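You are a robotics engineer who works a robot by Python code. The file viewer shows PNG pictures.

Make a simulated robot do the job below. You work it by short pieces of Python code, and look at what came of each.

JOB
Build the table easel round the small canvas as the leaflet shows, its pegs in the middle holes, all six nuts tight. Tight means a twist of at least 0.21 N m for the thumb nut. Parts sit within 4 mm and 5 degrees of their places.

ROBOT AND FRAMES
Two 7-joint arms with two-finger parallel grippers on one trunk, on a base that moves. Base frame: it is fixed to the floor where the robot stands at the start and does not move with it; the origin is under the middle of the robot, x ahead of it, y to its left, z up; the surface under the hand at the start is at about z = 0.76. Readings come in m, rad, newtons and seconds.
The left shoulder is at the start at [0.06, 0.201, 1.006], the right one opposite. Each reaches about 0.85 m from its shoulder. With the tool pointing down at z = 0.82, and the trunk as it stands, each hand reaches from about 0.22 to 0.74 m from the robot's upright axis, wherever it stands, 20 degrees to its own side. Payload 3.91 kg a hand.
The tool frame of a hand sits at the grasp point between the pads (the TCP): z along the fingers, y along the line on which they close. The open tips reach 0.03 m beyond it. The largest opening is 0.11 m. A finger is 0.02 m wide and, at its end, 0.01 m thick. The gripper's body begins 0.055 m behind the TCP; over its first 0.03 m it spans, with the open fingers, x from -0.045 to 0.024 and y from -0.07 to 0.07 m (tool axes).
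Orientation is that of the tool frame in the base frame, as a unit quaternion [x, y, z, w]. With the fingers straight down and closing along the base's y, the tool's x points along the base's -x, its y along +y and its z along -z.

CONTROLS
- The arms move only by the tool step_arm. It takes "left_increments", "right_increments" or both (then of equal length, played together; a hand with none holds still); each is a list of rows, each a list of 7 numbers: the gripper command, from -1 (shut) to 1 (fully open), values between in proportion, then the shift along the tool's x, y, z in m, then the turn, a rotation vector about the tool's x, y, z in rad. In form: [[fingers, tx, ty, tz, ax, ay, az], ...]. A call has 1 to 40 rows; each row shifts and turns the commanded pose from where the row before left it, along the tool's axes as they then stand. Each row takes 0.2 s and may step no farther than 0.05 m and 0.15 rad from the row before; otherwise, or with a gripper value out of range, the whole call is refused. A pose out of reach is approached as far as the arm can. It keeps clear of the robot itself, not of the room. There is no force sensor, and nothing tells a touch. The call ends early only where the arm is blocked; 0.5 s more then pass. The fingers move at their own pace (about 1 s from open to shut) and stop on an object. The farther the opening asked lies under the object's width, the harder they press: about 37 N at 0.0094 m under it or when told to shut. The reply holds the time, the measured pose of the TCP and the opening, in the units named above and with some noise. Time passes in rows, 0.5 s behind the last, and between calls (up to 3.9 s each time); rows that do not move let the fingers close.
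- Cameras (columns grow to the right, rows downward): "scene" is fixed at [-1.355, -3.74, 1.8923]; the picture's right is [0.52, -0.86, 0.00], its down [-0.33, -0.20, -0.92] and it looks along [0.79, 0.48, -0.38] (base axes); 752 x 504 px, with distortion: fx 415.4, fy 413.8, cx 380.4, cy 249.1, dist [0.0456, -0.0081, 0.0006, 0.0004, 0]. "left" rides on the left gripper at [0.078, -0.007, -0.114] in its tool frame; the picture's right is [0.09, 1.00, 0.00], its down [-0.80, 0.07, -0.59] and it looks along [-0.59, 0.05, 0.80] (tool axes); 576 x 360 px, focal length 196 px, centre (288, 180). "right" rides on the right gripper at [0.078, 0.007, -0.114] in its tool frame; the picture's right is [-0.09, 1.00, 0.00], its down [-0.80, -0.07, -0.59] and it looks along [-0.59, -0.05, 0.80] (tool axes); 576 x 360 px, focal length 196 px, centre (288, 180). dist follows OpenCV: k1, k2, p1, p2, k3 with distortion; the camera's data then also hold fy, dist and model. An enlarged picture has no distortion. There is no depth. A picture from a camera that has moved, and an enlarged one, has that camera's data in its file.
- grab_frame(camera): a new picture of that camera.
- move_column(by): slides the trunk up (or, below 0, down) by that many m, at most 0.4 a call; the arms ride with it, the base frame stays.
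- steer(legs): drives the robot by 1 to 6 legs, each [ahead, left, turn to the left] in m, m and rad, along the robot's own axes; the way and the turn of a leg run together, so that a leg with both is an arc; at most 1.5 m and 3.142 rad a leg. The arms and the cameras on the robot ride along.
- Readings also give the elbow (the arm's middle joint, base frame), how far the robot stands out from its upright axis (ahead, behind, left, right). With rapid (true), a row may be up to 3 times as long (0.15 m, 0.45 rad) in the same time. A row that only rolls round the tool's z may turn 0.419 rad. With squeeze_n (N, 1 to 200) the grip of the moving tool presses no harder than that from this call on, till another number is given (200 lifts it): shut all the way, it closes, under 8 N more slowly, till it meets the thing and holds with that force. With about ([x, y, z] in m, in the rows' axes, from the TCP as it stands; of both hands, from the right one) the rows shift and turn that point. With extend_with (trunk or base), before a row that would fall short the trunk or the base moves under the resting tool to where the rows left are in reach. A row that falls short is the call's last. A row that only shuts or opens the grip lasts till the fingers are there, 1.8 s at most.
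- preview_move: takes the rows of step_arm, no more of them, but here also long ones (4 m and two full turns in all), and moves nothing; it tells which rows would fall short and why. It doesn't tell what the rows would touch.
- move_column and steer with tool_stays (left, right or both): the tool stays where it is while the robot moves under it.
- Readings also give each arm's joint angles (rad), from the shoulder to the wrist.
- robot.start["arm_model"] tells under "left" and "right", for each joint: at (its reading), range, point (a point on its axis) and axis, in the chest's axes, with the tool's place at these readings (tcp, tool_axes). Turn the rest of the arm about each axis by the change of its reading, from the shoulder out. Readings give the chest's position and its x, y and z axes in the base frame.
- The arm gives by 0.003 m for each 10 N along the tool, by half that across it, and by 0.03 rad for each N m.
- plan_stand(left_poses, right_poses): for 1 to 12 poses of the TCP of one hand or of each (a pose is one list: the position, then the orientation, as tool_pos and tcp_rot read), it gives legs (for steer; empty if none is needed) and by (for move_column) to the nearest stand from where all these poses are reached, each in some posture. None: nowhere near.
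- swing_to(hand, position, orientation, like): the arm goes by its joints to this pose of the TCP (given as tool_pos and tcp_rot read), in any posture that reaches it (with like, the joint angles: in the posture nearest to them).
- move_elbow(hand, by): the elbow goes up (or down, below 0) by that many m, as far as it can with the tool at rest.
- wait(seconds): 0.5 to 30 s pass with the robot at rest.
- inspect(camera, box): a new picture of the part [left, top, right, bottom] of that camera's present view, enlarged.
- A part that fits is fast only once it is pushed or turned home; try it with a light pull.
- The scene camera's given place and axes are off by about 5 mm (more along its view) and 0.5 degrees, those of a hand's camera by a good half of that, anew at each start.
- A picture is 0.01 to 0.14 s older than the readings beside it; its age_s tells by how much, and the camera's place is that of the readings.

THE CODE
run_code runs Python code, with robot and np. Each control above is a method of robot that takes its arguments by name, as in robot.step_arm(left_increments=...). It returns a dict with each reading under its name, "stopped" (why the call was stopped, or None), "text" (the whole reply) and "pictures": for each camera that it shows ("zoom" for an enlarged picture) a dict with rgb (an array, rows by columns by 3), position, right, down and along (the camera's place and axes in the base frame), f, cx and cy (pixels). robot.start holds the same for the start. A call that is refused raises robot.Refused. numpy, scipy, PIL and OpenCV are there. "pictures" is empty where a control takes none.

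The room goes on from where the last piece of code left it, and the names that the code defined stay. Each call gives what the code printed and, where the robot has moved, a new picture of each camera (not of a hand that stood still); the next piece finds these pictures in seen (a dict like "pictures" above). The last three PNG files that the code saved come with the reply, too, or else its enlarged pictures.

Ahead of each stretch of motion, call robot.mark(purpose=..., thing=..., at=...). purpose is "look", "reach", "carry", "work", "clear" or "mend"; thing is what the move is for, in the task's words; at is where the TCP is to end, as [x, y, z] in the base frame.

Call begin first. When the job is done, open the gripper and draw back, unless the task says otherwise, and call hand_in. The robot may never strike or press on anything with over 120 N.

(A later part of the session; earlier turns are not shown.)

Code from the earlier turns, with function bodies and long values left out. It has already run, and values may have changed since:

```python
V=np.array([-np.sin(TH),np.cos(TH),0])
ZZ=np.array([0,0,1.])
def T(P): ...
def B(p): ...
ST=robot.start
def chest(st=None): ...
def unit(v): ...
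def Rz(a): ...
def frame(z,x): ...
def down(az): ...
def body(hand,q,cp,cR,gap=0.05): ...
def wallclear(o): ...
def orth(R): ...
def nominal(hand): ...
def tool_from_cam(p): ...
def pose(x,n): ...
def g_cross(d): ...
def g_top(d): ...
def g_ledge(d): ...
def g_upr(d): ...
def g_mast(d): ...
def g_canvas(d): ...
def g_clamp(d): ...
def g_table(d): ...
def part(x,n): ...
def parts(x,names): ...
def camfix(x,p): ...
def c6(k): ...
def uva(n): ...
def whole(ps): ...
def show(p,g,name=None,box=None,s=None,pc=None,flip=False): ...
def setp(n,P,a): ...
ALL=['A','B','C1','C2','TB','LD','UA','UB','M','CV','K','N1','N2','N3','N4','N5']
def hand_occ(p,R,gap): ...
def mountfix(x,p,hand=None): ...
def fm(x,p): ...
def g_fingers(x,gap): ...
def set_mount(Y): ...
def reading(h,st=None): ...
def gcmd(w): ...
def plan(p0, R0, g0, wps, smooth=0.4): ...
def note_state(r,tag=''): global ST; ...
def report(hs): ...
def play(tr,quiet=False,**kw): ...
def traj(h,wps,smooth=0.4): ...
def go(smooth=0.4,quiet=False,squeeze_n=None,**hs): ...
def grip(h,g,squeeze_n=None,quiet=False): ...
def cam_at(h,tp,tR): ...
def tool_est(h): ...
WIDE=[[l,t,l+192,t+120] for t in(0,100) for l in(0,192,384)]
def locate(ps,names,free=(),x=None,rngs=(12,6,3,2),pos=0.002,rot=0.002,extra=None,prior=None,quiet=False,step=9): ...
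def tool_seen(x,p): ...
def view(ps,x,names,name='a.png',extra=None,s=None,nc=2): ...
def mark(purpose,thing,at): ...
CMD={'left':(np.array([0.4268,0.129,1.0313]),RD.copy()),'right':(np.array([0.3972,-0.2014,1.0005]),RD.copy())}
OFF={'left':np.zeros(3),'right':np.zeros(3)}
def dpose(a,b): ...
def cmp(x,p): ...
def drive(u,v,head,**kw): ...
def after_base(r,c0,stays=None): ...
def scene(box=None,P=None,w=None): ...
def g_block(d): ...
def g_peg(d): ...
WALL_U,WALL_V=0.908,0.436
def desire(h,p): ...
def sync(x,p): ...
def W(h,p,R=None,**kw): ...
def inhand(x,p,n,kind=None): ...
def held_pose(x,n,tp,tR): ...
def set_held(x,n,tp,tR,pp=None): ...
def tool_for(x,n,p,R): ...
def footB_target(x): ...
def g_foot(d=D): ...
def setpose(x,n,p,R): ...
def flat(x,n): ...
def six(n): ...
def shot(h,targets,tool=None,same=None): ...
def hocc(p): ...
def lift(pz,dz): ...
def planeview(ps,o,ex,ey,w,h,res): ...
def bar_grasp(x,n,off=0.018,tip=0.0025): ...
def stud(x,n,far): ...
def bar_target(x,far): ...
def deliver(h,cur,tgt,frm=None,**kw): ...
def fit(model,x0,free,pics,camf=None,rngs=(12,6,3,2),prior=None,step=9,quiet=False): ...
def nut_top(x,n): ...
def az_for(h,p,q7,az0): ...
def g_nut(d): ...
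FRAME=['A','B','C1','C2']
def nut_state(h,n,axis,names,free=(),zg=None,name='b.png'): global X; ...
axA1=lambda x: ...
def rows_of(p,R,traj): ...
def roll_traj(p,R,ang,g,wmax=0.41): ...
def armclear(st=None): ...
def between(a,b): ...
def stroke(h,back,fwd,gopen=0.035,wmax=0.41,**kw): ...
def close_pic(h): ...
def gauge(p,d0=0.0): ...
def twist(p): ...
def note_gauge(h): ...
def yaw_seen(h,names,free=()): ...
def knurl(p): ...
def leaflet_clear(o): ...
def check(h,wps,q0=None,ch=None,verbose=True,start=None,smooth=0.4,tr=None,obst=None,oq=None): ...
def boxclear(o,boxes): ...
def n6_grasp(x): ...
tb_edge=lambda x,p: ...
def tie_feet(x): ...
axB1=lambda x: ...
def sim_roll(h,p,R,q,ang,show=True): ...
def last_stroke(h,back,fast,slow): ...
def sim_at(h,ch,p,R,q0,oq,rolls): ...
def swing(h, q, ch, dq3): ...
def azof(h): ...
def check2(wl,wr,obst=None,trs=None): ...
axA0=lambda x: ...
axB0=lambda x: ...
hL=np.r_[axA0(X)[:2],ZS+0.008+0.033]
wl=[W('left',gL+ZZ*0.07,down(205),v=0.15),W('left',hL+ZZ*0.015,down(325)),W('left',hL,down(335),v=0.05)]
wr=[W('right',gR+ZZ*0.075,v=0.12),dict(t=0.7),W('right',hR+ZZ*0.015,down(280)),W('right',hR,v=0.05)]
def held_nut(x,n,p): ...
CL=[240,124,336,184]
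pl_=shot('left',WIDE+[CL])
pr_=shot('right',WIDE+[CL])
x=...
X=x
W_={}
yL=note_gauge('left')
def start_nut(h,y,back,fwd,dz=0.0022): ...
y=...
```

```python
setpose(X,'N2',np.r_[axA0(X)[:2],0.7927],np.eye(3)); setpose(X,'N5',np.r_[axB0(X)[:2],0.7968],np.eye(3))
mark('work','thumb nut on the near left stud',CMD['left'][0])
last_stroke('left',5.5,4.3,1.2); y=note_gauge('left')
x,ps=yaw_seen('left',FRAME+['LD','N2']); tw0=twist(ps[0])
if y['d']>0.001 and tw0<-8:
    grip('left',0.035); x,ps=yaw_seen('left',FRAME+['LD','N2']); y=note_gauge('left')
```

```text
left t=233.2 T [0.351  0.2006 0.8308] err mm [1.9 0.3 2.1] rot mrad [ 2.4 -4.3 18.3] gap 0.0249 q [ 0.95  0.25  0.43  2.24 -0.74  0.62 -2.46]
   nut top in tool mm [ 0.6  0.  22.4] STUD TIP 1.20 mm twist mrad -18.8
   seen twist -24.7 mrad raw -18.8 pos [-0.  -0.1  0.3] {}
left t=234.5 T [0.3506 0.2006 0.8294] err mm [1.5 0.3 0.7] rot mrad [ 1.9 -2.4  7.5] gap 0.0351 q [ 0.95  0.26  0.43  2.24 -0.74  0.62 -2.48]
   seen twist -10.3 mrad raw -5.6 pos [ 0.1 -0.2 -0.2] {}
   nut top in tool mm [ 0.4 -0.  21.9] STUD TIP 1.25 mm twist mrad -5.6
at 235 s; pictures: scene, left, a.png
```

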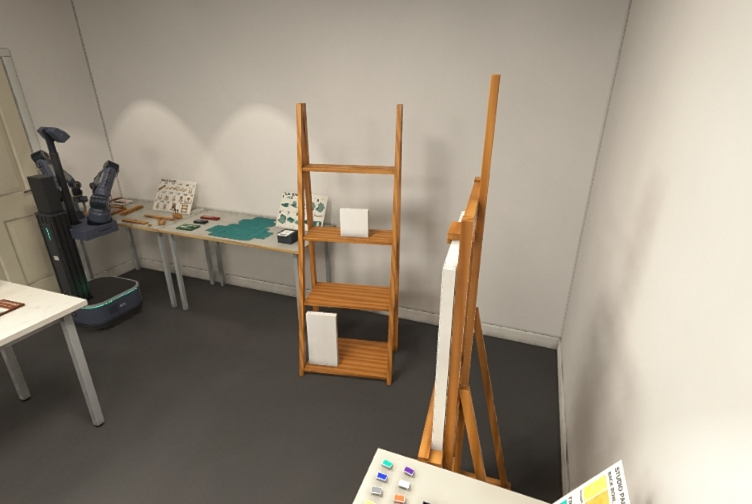

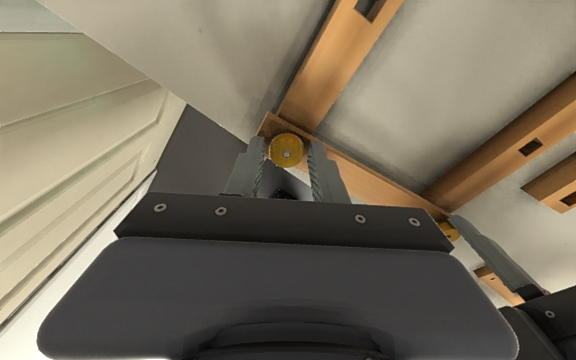

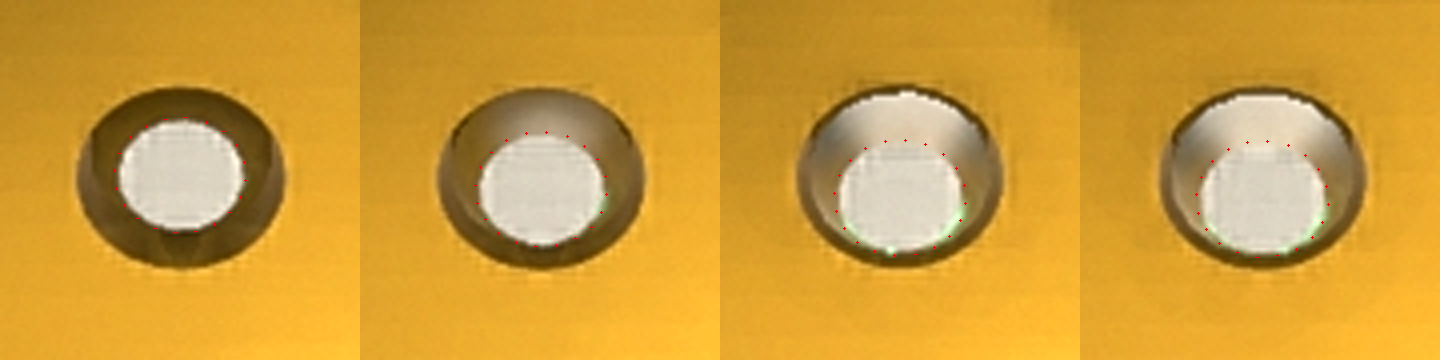

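```python
q=sim_roll('right',*CMD['right'],np.array(ST['right_joint angles']),-2.4); sim_roll('right',*CMD['right'],np.array(ST['right_joint angles']),3.2)
mark('work','thumb nut on the near right stud',CMD['right'][0])
grip('left',0.0,squeeze_n=8)
GA=[]; yR=note_gauge('right')
start_nut('right',yR,2.5,5.5,0.0028); y=note_gauge('right')
if y['d']>-0.0023:
    for k in range(3):
        stroke('right',5.5,5.5); y=note_gauge('right')
report(['left'])
```

```text
-0.8 [-0.54  1.15  0.59  1.57 -0.9   1.05 -0.98] [ 0.383 -0.265  1.19 ] other 0.080 hous-hous wall 0.368 leaf 0.309
-1.6 [-0.46  1.21  0.72  1.57 -1.02  1.14 -1.71] [ 0.402 -0.277  1.167] other 0.080 hous-hous wall 0.369 leaf 0.333
-2.4 [-0.39  1.26  0.83  1.57 -1.12  1.21 -2.47] [ 0.416 -0.285  1.144] other 0.070 cam-hous wall 0.334 leaf 0.334
0.8 [-0.75  1.06  0.27  1.57 -0.58  0.9   0.42] [ 0.335 -0.234  1.229] other 0.079 hous-hous wall 0.375 leaf 0.333
1.6 [-0.87  1.05  0.09  1.57 -0.38  0.85  1.08] [ 0.307 -0.215  1.242] other 0.079 hous-hous wall 0.370 leaf 0.334
2.4 [-1.    1.05 -0.1   1.57 -0.17  0.81  1.73] [ 0.277 -0.194  1.249] other 0.069 cam-hous wall 0.353 leaf 0.354
3.2 [-1.13  1.07 -0.28  1.57  0.07  0.81  2.36] [ 0.245 -0.171  1.251] other 0.031 cam-hous wall 0.321 leaf 0.330
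left t=235.7 T [0.3507 0.2007 0.8296] err mm [1.6 0.4 0.9] rot mrad [-0.8  1.1  4.9] gap 0.0262 q [ 0.95  0.26  0.43  2.23 -0.74  0.62 -2.48]
   nut top in tool mm [-0.3 -0.1 19.6] STUD TIP -2.90 mm twist mrad 5.9
right t=243.2 T [0.3841 0.0054 0.8303] err mm [-1.2 -0.8  3.1] rot mrad [1.1 4.3 5.5] gap 0.0264 q [-1.11  1.06 -0.25  1.58  0.03  0.8   2.18]
   nut top in tool mm [ 0.  -0.  18.7] STUD TIP -2.10 mm twist mrad -5.5
right t=251.0 T [0.3833 0.0059 0.8263] err mm [-2.  -0.2 -0.9] rot mrad [-1.5  1.3 -0. ] gap 0.0262 q [-1.1   1.06 -0.23  1.58  0.01  0.8   2.21]
   elbow [ 0.253  -0.1759  1.2481] clear ((np.float64(0.1482563511470979), 'elbow/left'), (0.02980509749447302, 'hous-cam'))
   nut top in tool mm [-1.  -0.1 17.4] STUD TIP -1.25 mm twist mrad 2.5
right t=259.1 T [0.3835 0.0054 0.8288] err mm [-1.8 -0.8  1.6] rot mrad [ 4.1  1.7 -1.7] gap 0.0261 q [-1.09  1.06 -0.23  1.58  0.    0.79  2.21]
   elbow [ 0.2524 -0.1781  1.251 ] clear ((np.float64(0.1475368693796528), 'elbow/left'), (0.03179164966700065, 'hous-cam'))
   nut top in tool mm [ 0.2 -0.  18. ] STUD TIP -0.45 mm twist mrad 2.1
right t=266.7 T [0.3834 0.0058 0.8288] err mm [-1.8 -0.4  1.6] rot mrad [2.8 0.2 2.7] gap 0.0248 q [-1.08  1.06 -0.2   1.58 -0.03  0.8   2.23]
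   elbow [ 0.2586 -0.1842  1.2509] clear ((np.float64(0.14763017017522584), 'elbow/left'), (0.03108185646331202, 'hous-cam'))
   nut top in tool mm [ 0.1 -0.  18.8] STUD TIP 0.35 mm twist mrad -3.4
left t=266.7 T [0.3508 0.2011 0.8299] err mm [1.8 0.7 1.2] rot mrad [-0.8  1.2  9.4] gap 0.0261 q [ 0.95  0.26  0.43  2.23 -0.74  0.62 -2.48]
at 267 s; pictures: scene, right, left, a.png
```

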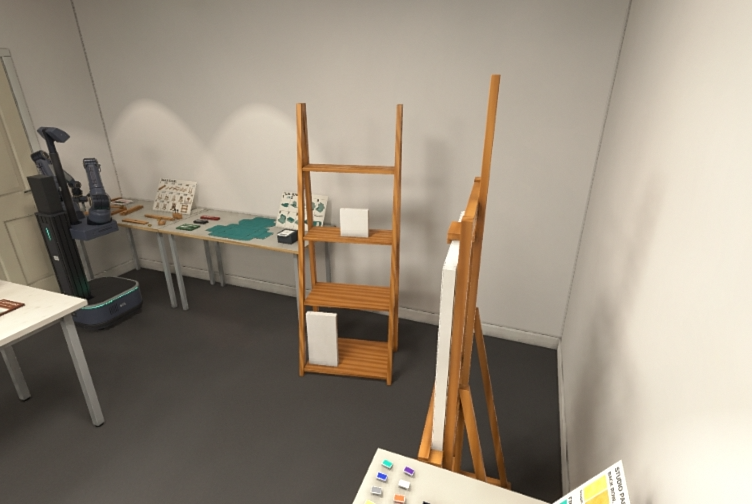

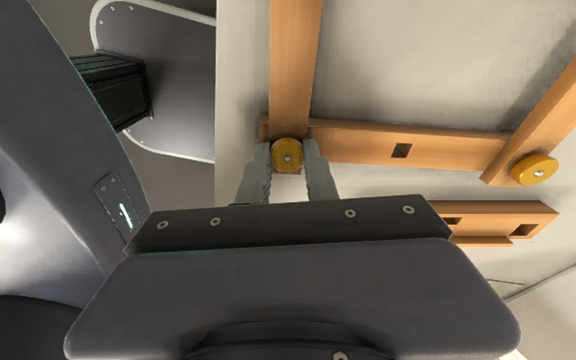

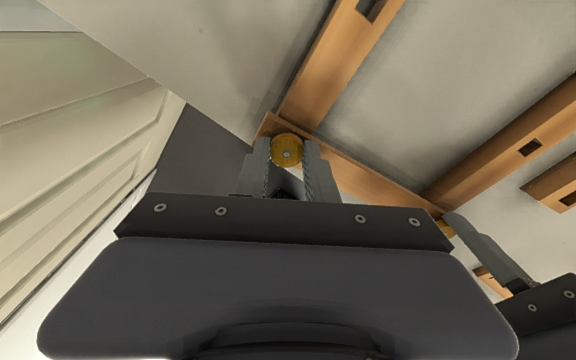

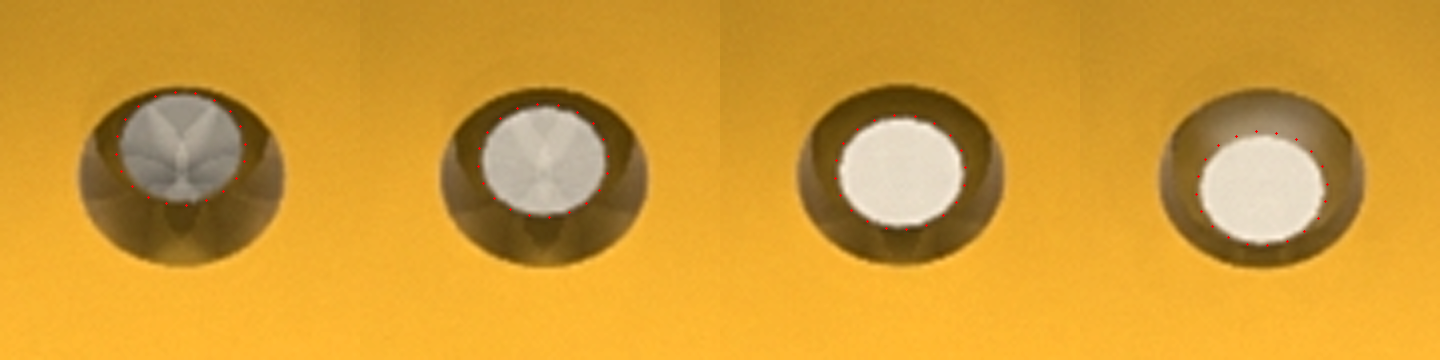

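```python
setpose(X,'N5',np.r_[axB0(X)[:2],0.7927],np.eye(3))
mark('work','thumb nut on the near right stud',CMD['right'][0])
last_stroke('right',5.7,4.4,1.3); y=note_gauge('right')
x,ps=yaw_seen('right',FRAME+['LD','N5','N6']); tw0=twist(ps[0])
if y['d']>0.0009 and tw0<-7:
    grip('right',0.038); x,ps=yaw_seen('right',FRAME+['LD','N5','N6']); y=note_gauge('right')
```

```text
right t=275.9 T [0.3836 0.0056 0.8289] err mm [-1.7 -0.6  1.7] rot mrad [-0.4  5.6  7.2] gap 0.0247 q [-1.07  1.06 -0.19  1.58 -0.04  0.8   2.23]
   nut top in tool mm [ 0.2 -0.  19.4] STUD TIP 1.00 mm twist mrad -7.9
   seen twist -10.5 mrad raw -7.9 pos [-2.3 -0.4 -0.9] {}
right t=276.4 T [0.3843 0.0055 0.8275] err mm [-1.  -0.6  0.3] rot mrad [1.1 4.3 2.7] gap 0.0381 q [-1.07  1.06 -0.19  1.58 -0.04  0.8   2.24]
   seen twist -8.3 mrad raw -2.7 pos [-2.1 -0.1 -0.7] {}
   nut top in tool mm [-0.4 -0.3 20.3] STUD TIP 1.10 mm twist mrad -2.7
at 276 s; pictures: scene, right, a.png
```

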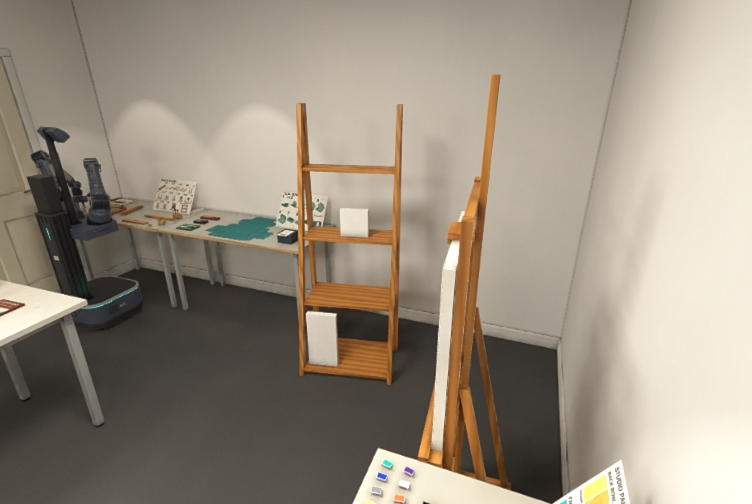

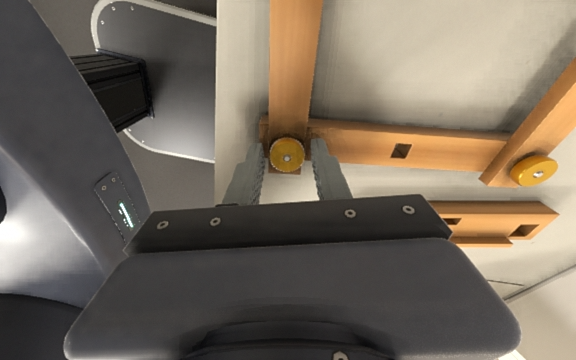

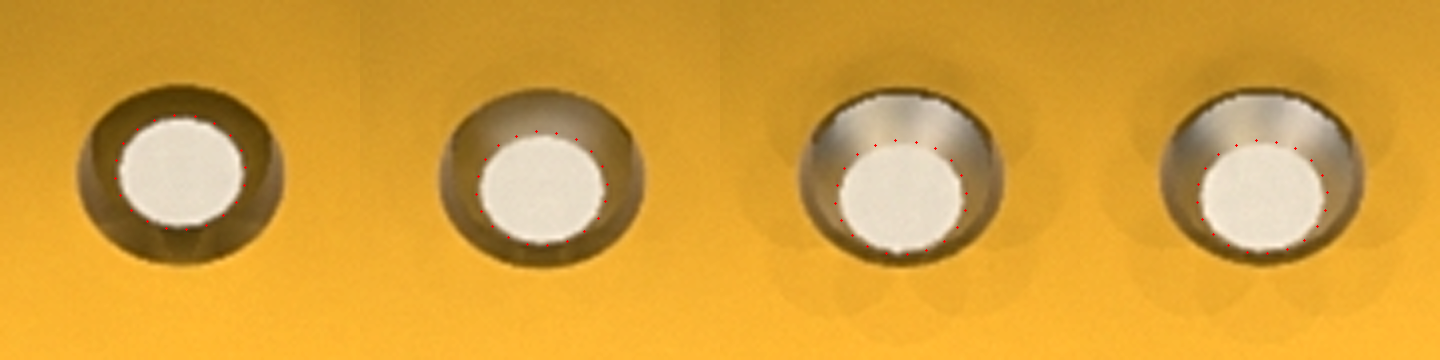

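```python
k0=close_pic('right'); print(knurl(k0))
mark('work','thumb nut on the near right stud',CMD['right'][0])
p,R=CMD['right']
play({'right':[(p,R,0.0)]+roll_traj(p,R,0.449,0.0,0.12)})
x,ps=yaw_seen('right',FRAME+['LD','N5','N6'],uva('B')+uva('C1')); k1=close_pic('right'); print(knurl(k1)); y=note_gauge('right')
```

```text
(np.int64(35), np.float64(-3.2070837327913684), np.float64(11092.979508158767))
right t=278.2 T [0.3838 0.0051 0.8275] err mm [-1.5 -1.1  0.3] rot mrad [ 4.9  3.5 18.1] gap 0.0253 q [-1.14  1.07 -0.3   1.58  0.09  0.8   2.57]
   seen twist -19.5 mrad raw -16.0 pos [-2.6 -1.1  0.3] {'Bu': 0.4858, 'Bv': 0.0215, 'Ba': -2.981, 'C1u': 0.3654, 'C1v': 0.102, 'C1a': 1.7356}
(np.int64(35), np.float64(-3.7685288907808663), np.float64(10962.09150650513))
   nut top in tool mm [-0.  -0.  19.8] STUD TIP 1.00 mm twist mrad -16.0
at 278 s; pictures: scene, right, a.png
```

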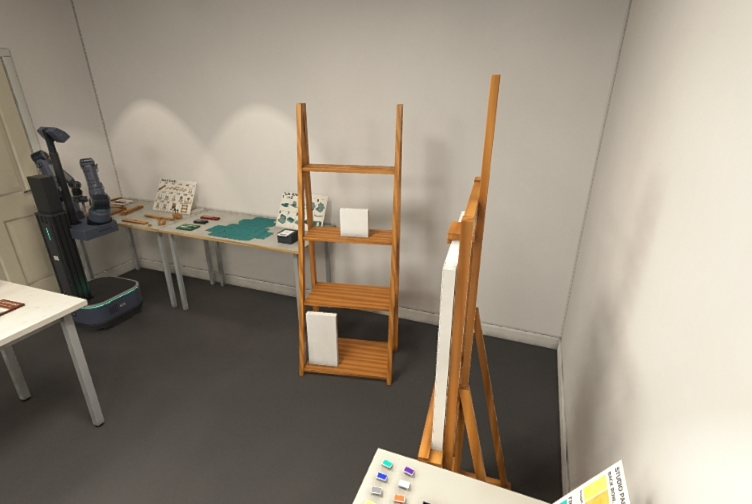

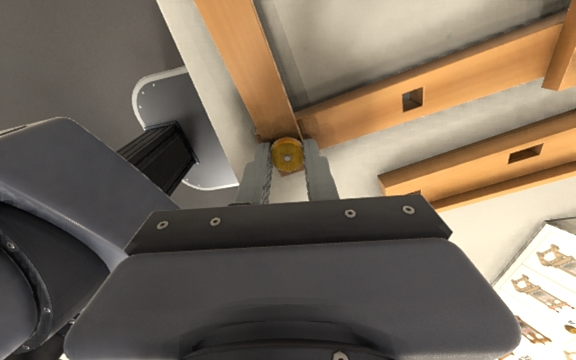

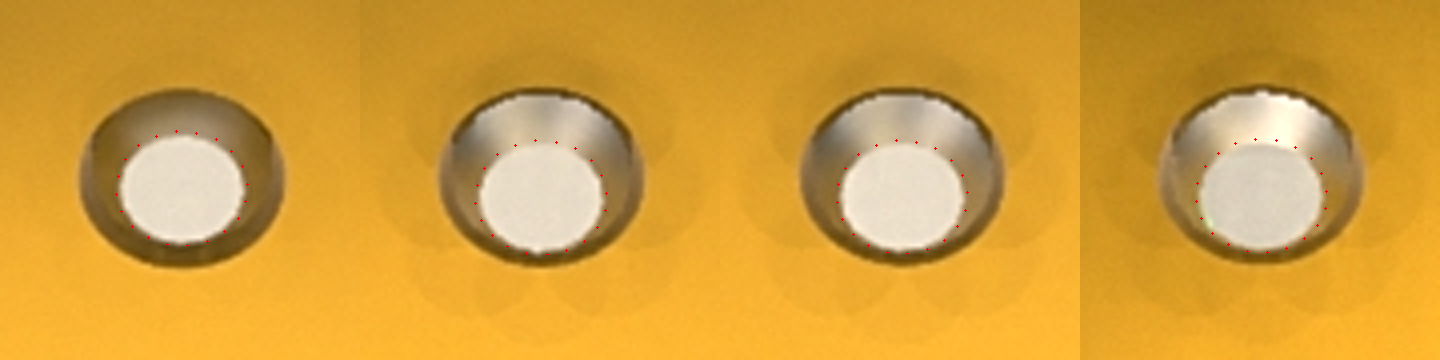

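```python
def slant(tenon_dir,ang=45):   # tool pointing toward the tenon and down, camera above
    t=unit(tenon_dir); z=np.cos(np.radians(ang))*t-np.sin(np.radians(ang))*ZZ; return frame(z,t)
XG=0.085
def upr_pose(x,n):
    p,R=pose(x,n); return (p if n+'z' in x else p+ZZ*x['uW']/2),R
def upr_grasp(x,n,dyaw=0,dside=0):
    p,R=upr_pose(x,n); c=p+R[:,0]*XG; tR=slant(Rz(dyaw)@(-R[:,0])); return c+dside*V-0.0285*tR[:,2],tR
gA,RA_=upr_grasp(X,'UA',10.5,-0.003); gB,RB_=upr_grasp(X,'UB')
print(T(gA),T(gB),'lowest tip',(gA+RA_@[-0.01,0,0.03])[2])
pL,pR=CMD['left'][0],CMD['right'][0]
OFF['left']=B([-0.0008,0.0005,0.0]); OFF['right']=B([-0.0025,0.001,-0.0005]); ROFF={'left':np.eye(3),'right':np.eye(3)}
wl=[dict(g=0.04,gnow=1,t=0.5),dict(p=pL+ZZ*0.05,v=0.15),W('left',gA-0.11*RA_[:,2]-V*0.02+ZZ*0.01,RA_,g=0.042),W('left',gA-0.05*RA_[:,2],v=0.1)]
aR=azof('right')
wr=[dict(g=0.04,gnow=1,t=0.5),dict(p=pR+ZZ*0.04,v=0.15),dict(p=B([0.44,-0.2,0.90]),R=down(aR+100)),W('right',gB-0.09*RB_[:,2],RB_,g=0.035),W('right',gB-0.05*RB_[:,2],v=0.1)]
OB=parts(X,['A','B','C1','C2','M','CV','LD','TB','K','BL','N1','N2','N3','N4','N5','N6']).box
check2(wl,wr)
qs=check('left',wl+[W('left',gA)],obst=part(X,'CV').box+part(X,'M').box); qA=qs[-1]; print(wallclear(body('left',qA,*chest(),0.042)),{k:round(WALL_V-T(P)[:,1].max()-r,4) for k,(P,r) in body('left',qA,*chest(),0.042).items()})
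qs=check('right',wr+[W('right',gB)],obst=part(X,'N3').box+part(X,'BL').box); qB=qs[-1]
```

```text
[0.7435 0.3779 0.7911] [ 0.5247 -0.4814  0.7911] lowest tip 0.7627914104086988
rows 34 ik 0.0001 wall 0.017 hous/left leaflet 0.141 hous arms 0.038 hous-cam obst 9.000  [ 0.85  0.95  0.54  1.16 -1.07  0.3  -2.88] [-0.19  0.87 -0.1   1.76 -1.2   1.19 -0.56]
   every row is in reach
left rows 20 ik err 0.0000 wall 0.009 hous/left leaflet 0.464 hous other arm 0.034 hous-cam obst 0.004 fing/0 q end [ 0.83  1.13  0.63  0.94 -1.09  0.36 -2.98]
   every row is in reach
(np.float64(0.008842508215979539), 'hous/left') {'fing': np.float64(0.0197), 'hous': np.float64(0.0088), 'cam': np.float64(0.0399), 'flange': np.float64(0.0366), 'wrist': np.float64(0.0246), 'fore': np.float64(0.0463), 'elbow': np.float64(0.0706), 'upper': np.float64(0.0801)}
right rows 35 ik err 0.0002 wall 0.317 wrist/back leaflet 0.124 hous other arm 0.039 cam-hous obst 0.010 fing/0 q end [-0.12  0.93 -0.14  1.76 -1.28  1.09 -0.53]
   every row is in reach
at 278 s; pictures: scene
```

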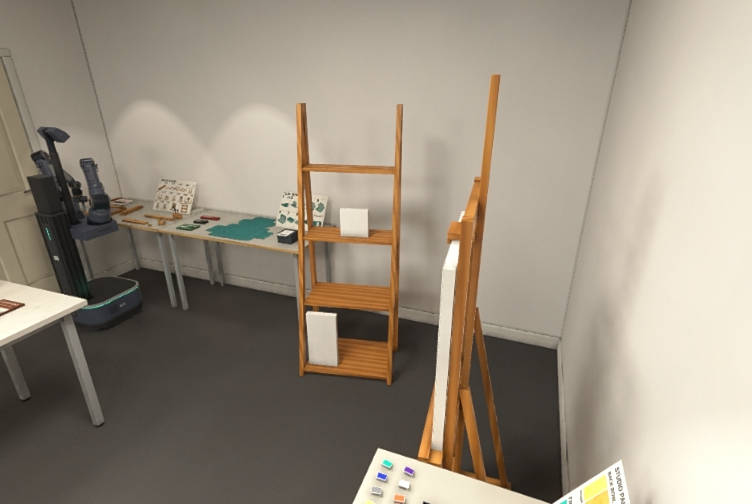

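```python
mark('reach','uprights',gA)
go(left=wl,right=wr,squeeze_n=200)
print(T(np.array(ST['left_elbow'])),armclear())
pl_=shot('left',WIDE); pr_=shot('right',WIDE)
x=locate(pl_+pr_,['UA','CV','M','UB','N3','N4','BL','K','TB'],rot=0.004,pos=0.003,free=uva('UA')+uva('UB'),prior={'UAu':0.001,'UBv':0.001})
cmp(x,pl_[0]); cmp(x,pr_[0]); view(pl_,x,ALL,'a.png',nc=3); view(pr_,x,ALL+['BL'],'b.png',nc=3)
```

```text
left t=286.4 T [0.7102 0.3702 0.8284] err mm [0.3 0.8 2. ] rot mrad [-0.4 -5.5  0.3] gap 0.0416 q [ 0.87  0.94  0.55  1.17 -1.07  0.29 -2.88]
right t=286.4 T [ 0.5263 -0.448   0.8285] err mm [-0.7 -1.   1.6] rot mrad [3.  0.2 0.8] gap 0.0351 q [-0.21  0.87 -0.11  1.77 -1.19  1.18 -0.56]
[0.296  0.2981 1.1211] ((np.float64(0.015501938055216546), 'hous/left'), (0.28682531285486695, 'upper-upper'))
fit n=1023 med|r|=0.21 in1px=0.93 s100rx=0.0008(0.0007) s100ry=0.0012(0.0006) s100rz=0.0004(0.0004) s100tx=0.0008(0.0002) s100ty=0.0010(0.0001) s100tz=0.0012(0.0001) s99rx=-0.0034(0.0012) s99ry=0.0006(0.0015) s99rz=-0.0020(0.0011) s99tx=-0.0005(0.0004) s99ty=-0.0003(0.0003) s99tz=0.0008(0.0003) UAu=0.8479(0.0002) UAv=0.3891(0.0001) UAa=3.1841(0.0012) UBu=0.5253(0.0001) UBv=-0.5865(0.0001) UBa=1.5767(0.0008)
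vs cmd: seen [-1.5 -0.2  0.8] [-3.6 -4.3 -1.7]  camdata [1.9 0.9 2.9] [-1.5 -4.2  2. ]  reading [0.3 0.8 2. ] [-0.4 -5.5  0.3]
vs cmd: seen [-1.7  2.   0.7] [4.  1.2 1.2]  camdata [ 0.3 -0.2 -0.1] [ 2.3  0.6 -0.9]  reading [-0.7 -1.   1.6] [3.  0.2 0.8]
at 286 s; pictures: scene, right, left, a.png, b.png
```

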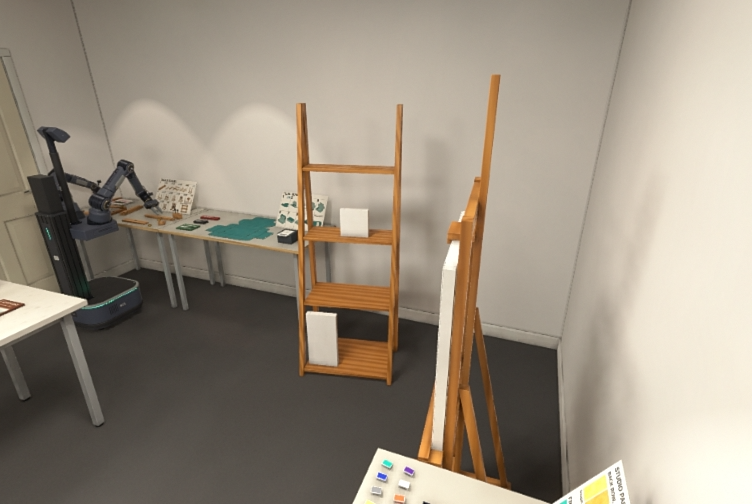

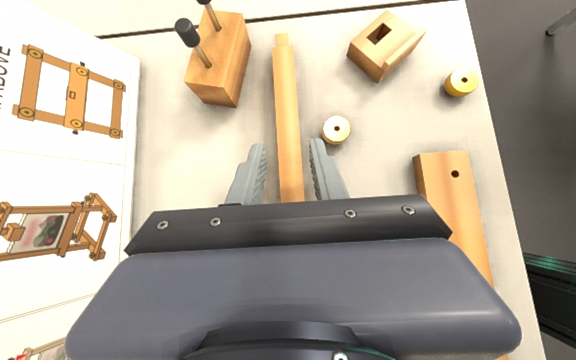

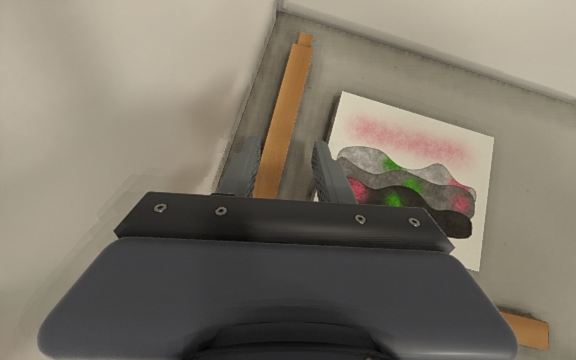

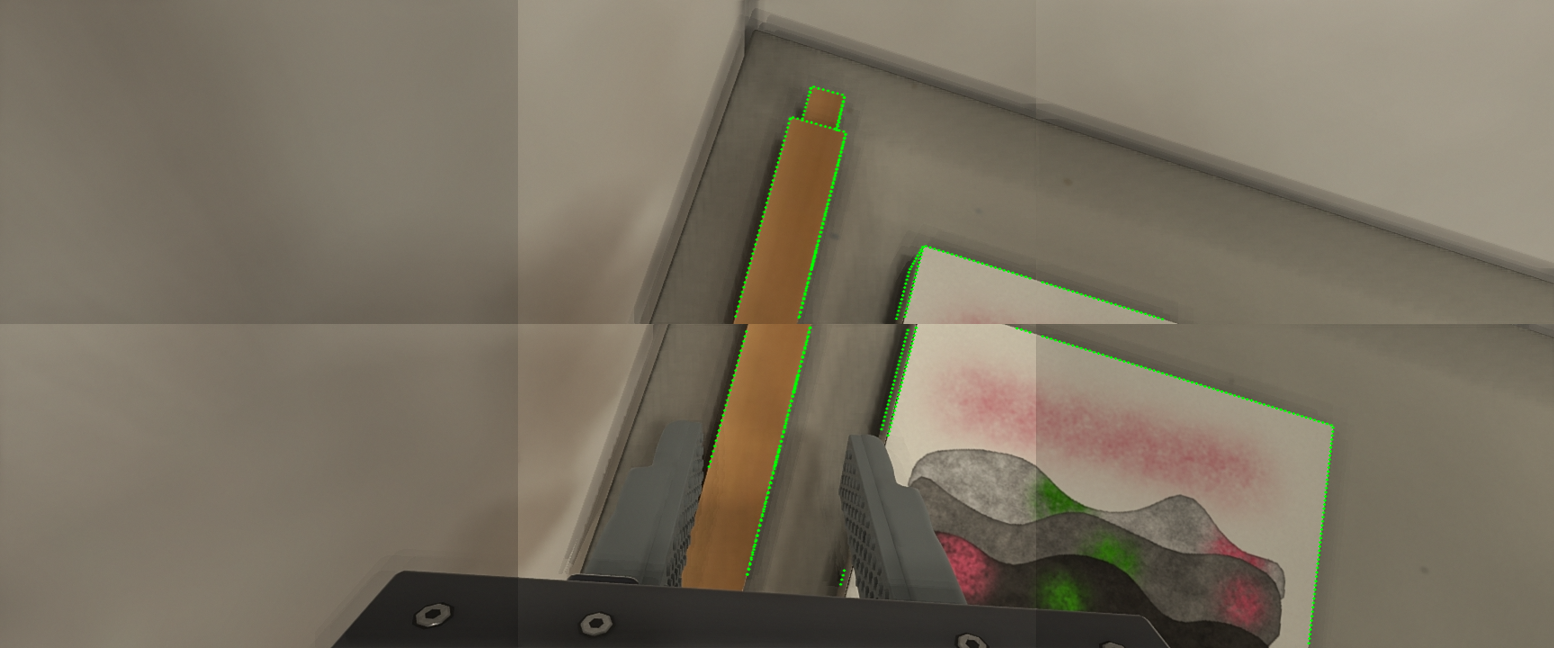

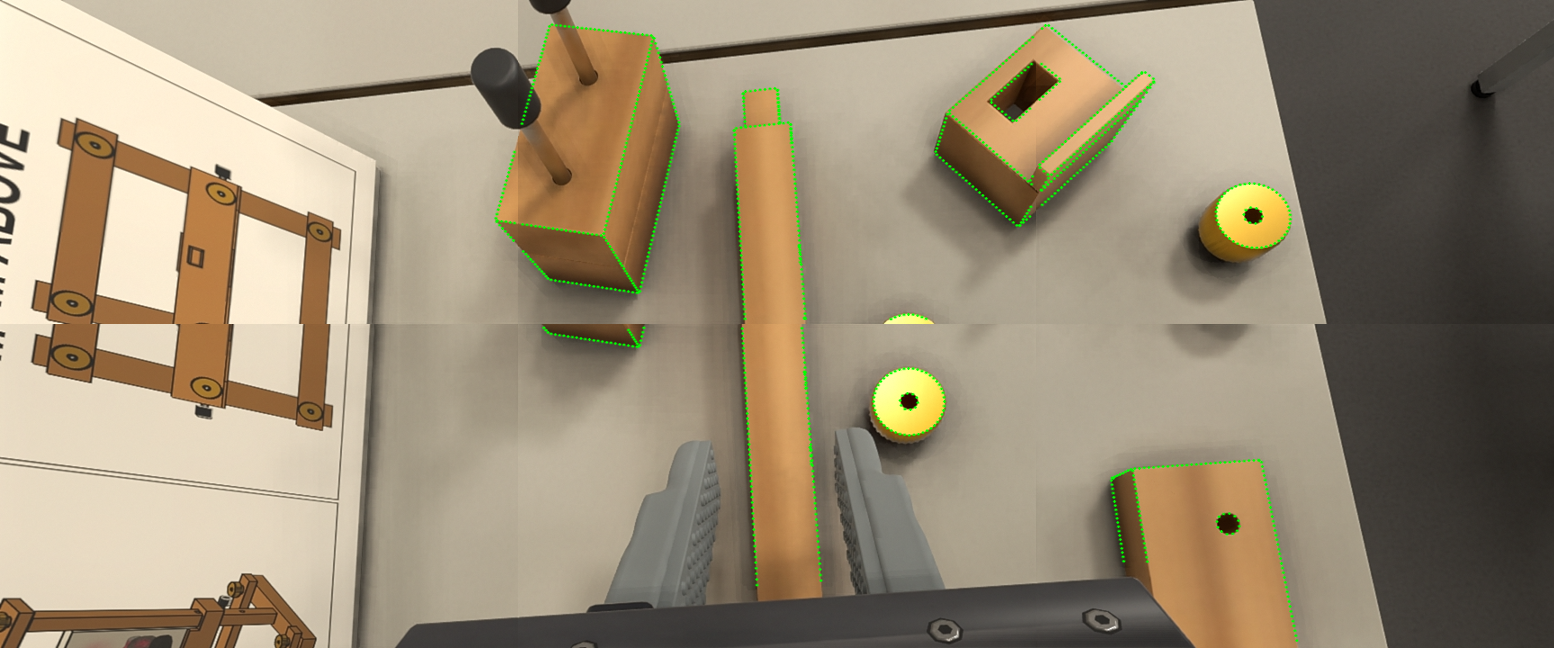

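```python
import inspect as _insp
X=x; sync(x,pl_[0]); sync(x,pr_[0])
print({k:np.round(v,4) for k,v in OFF.items()}, {k:np.round(v,4) for k,v in ROFF.items()})
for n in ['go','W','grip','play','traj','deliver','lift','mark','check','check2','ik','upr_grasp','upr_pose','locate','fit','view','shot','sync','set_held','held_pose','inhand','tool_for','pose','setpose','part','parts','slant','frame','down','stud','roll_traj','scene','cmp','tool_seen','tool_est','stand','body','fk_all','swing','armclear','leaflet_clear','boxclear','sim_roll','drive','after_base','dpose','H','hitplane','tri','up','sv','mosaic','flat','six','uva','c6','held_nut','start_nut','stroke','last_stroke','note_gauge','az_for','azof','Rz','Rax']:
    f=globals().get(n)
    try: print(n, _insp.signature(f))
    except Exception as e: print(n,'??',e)
print(sorted(X.keys()))
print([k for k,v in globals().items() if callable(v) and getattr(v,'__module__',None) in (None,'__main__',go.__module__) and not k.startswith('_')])
```

```text
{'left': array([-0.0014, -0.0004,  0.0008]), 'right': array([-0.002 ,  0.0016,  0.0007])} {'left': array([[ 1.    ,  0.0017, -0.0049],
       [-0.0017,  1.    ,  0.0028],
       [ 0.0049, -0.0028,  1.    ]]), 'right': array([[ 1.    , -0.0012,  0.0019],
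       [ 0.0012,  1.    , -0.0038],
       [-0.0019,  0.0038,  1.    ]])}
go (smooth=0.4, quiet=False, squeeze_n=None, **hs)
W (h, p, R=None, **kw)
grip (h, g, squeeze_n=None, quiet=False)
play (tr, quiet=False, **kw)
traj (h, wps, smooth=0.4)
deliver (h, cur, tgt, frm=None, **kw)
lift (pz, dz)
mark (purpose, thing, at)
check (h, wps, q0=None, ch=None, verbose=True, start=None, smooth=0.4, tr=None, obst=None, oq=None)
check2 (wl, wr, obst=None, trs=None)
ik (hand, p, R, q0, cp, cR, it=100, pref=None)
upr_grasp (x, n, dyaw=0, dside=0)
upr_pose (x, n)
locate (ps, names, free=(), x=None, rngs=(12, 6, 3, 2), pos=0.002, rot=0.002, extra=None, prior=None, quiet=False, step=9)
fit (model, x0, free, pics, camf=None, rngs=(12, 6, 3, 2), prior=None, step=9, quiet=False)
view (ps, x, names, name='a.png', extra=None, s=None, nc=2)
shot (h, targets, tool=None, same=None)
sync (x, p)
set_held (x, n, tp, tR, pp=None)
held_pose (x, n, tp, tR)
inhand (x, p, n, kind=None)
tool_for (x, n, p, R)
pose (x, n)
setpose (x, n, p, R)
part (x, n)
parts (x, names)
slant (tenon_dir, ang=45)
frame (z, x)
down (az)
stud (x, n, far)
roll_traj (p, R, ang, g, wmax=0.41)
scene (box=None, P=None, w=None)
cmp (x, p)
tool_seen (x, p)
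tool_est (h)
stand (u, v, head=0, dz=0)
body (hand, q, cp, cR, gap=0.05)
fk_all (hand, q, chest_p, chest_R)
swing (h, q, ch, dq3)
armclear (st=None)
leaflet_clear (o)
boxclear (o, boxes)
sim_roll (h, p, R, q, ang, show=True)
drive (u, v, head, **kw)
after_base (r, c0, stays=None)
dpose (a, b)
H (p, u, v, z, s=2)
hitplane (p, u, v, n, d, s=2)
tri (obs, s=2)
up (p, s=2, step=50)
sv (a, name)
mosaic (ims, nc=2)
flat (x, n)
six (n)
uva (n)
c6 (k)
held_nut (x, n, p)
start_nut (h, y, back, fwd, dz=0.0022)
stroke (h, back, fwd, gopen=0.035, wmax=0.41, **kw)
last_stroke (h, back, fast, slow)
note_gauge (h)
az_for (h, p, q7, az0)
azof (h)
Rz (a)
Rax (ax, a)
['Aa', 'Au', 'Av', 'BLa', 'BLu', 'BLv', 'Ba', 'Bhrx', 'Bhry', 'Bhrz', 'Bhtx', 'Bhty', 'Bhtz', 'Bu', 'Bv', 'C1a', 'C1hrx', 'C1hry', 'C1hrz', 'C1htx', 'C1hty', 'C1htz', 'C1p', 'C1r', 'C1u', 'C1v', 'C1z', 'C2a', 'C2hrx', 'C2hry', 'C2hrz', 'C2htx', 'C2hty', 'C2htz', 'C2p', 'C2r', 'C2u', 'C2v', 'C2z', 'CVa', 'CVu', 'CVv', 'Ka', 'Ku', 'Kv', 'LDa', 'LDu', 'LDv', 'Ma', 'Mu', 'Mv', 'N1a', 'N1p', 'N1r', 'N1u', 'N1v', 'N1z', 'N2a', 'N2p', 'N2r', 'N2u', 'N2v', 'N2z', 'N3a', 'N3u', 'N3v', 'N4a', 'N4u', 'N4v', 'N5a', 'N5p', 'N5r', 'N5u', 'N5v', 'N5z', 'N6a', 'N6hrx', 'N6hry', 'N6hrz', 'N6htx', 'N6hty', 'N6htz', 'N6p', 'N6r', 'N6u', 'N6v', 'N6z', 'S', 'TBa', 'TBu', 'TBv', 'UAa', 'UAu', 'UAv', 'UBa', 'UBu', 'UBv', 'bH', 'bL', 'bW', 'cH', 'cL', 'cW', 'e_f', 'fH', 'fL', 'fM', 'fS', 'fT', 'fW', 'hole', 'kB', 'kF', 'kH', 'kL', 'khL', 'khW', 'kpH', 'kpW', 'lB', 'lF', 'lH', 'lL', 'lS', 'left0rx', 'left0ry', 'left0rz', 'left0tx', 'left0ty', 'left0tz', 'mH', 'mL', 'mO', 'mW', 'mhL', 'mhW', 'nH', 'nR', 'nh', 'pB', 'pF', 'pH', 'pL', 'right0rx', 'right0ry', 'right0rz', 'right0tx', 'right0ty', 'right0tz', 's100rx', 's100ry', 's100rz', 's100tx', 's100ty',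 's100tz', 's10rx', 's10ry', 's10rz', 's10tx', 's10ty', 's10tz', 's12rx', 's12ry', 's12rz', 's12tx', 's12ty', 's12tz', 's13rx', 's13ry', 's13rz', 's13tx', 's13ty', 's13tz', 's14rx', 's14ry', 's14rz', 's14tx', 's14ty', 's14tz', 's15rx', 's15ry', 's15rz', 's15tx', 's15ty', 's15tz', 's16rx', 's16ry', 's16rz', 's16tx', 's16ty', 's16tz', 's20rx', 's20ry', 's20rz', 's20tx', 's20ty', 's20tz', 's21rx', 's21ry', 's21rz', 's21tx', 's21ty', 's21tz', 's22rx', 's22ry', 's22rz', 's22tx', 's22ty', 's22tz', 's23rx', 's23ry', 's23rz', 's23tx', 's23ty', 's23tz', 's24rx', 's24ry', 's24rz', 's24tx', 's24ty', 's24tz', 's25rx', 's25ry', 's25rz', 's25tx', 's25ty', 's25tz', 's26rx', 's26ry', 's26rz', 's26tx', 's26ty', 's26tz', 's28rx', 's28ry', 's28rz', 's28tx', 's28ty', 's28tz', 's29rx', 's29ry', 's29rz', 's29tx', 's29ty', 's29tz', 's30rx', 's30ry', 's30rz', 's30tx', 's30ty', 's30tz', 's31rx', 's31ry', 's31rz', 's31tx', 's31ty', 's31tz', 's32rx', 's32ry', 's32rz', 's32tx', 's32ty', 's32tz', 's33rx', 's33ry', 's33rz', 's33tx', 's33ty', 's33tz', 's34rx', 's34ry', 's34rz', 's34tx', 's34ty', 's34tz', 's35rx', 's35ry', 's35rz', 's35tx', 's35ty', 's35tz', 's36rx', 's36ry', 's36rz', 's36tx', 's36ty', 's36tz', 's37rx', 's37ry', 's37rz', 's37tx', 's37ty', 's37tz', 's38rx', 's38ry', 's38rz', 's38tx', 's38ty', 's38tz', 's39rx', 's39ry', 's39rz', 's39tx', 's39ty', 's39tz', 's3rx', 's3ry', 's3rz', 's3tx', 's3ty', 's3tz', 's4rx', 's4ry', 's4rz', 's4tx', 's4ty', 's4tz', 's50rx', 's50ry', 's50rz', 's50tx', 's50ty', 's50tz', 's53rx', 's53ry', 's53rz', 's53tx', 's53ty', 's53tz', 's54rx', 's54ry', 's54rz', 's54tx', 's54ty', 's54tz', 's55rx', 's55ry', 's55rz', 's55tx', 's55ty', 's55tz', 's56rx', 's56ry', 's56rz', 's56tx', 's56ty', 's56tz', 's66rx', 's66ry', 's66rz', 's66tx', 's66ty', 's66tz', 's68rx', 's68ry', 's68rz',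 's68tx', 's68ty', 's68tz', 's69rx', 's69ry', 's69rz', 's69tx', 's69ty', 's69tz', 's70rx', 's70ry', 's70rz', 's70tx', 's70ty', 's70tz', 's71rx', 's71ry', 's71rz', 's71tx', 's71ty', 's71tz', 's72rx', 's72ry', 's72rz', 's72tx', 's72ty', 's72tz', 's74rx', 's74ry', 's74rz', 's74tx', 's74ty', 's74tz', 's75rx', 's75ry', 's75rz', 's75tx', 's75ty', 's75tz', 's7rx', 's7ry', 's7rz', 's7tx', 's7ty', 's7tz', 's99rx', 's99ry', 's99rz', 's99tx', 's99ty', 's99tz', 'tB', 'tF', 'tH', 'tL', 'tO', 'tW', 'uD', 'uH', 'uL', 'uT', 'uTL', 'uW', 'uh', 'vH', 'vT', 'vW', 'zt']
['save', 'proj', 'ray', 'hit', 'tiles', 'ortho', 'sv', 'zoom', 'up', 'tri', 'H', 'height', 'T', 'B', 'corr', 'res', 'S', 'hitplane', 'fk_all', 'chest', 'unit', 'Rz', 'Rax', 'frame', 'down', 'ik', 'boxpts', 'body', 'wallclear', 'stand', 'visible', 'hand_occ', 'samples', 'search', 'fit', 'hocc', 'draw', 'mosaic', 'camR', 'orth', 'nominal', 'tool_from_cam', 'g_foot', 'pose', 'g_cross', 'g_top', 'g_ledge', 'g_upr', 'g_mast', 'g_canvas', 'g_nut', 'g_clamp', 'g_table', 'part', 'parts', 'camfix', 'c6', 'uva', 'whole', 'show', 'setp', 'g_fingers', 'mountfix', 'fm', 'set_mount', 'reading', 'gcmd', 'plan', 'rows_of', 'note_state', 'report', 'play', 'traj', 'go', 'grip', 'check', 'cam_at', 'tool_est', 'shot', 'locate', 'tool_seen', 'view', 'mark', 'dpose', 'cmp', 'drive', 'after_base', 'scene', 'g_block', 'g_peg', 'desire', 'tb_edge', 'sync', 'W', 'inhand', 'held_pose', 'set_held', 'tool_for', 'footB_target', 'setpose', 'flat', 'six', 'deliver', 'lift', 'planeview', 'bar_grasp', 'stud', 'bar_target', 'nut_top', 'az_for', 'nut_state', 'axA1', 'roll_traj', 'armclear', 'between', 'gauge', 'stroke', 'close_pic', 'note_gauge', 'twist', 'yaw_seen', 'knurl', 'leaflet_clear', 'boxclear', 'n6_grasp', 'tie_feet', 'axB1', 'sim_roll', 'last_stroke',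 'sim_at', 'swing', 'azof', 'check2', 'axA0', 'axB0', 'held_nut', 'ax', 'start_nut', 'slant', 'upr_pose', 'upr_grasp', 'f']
at 286 s; pictures: none, as the robot has not moved
```

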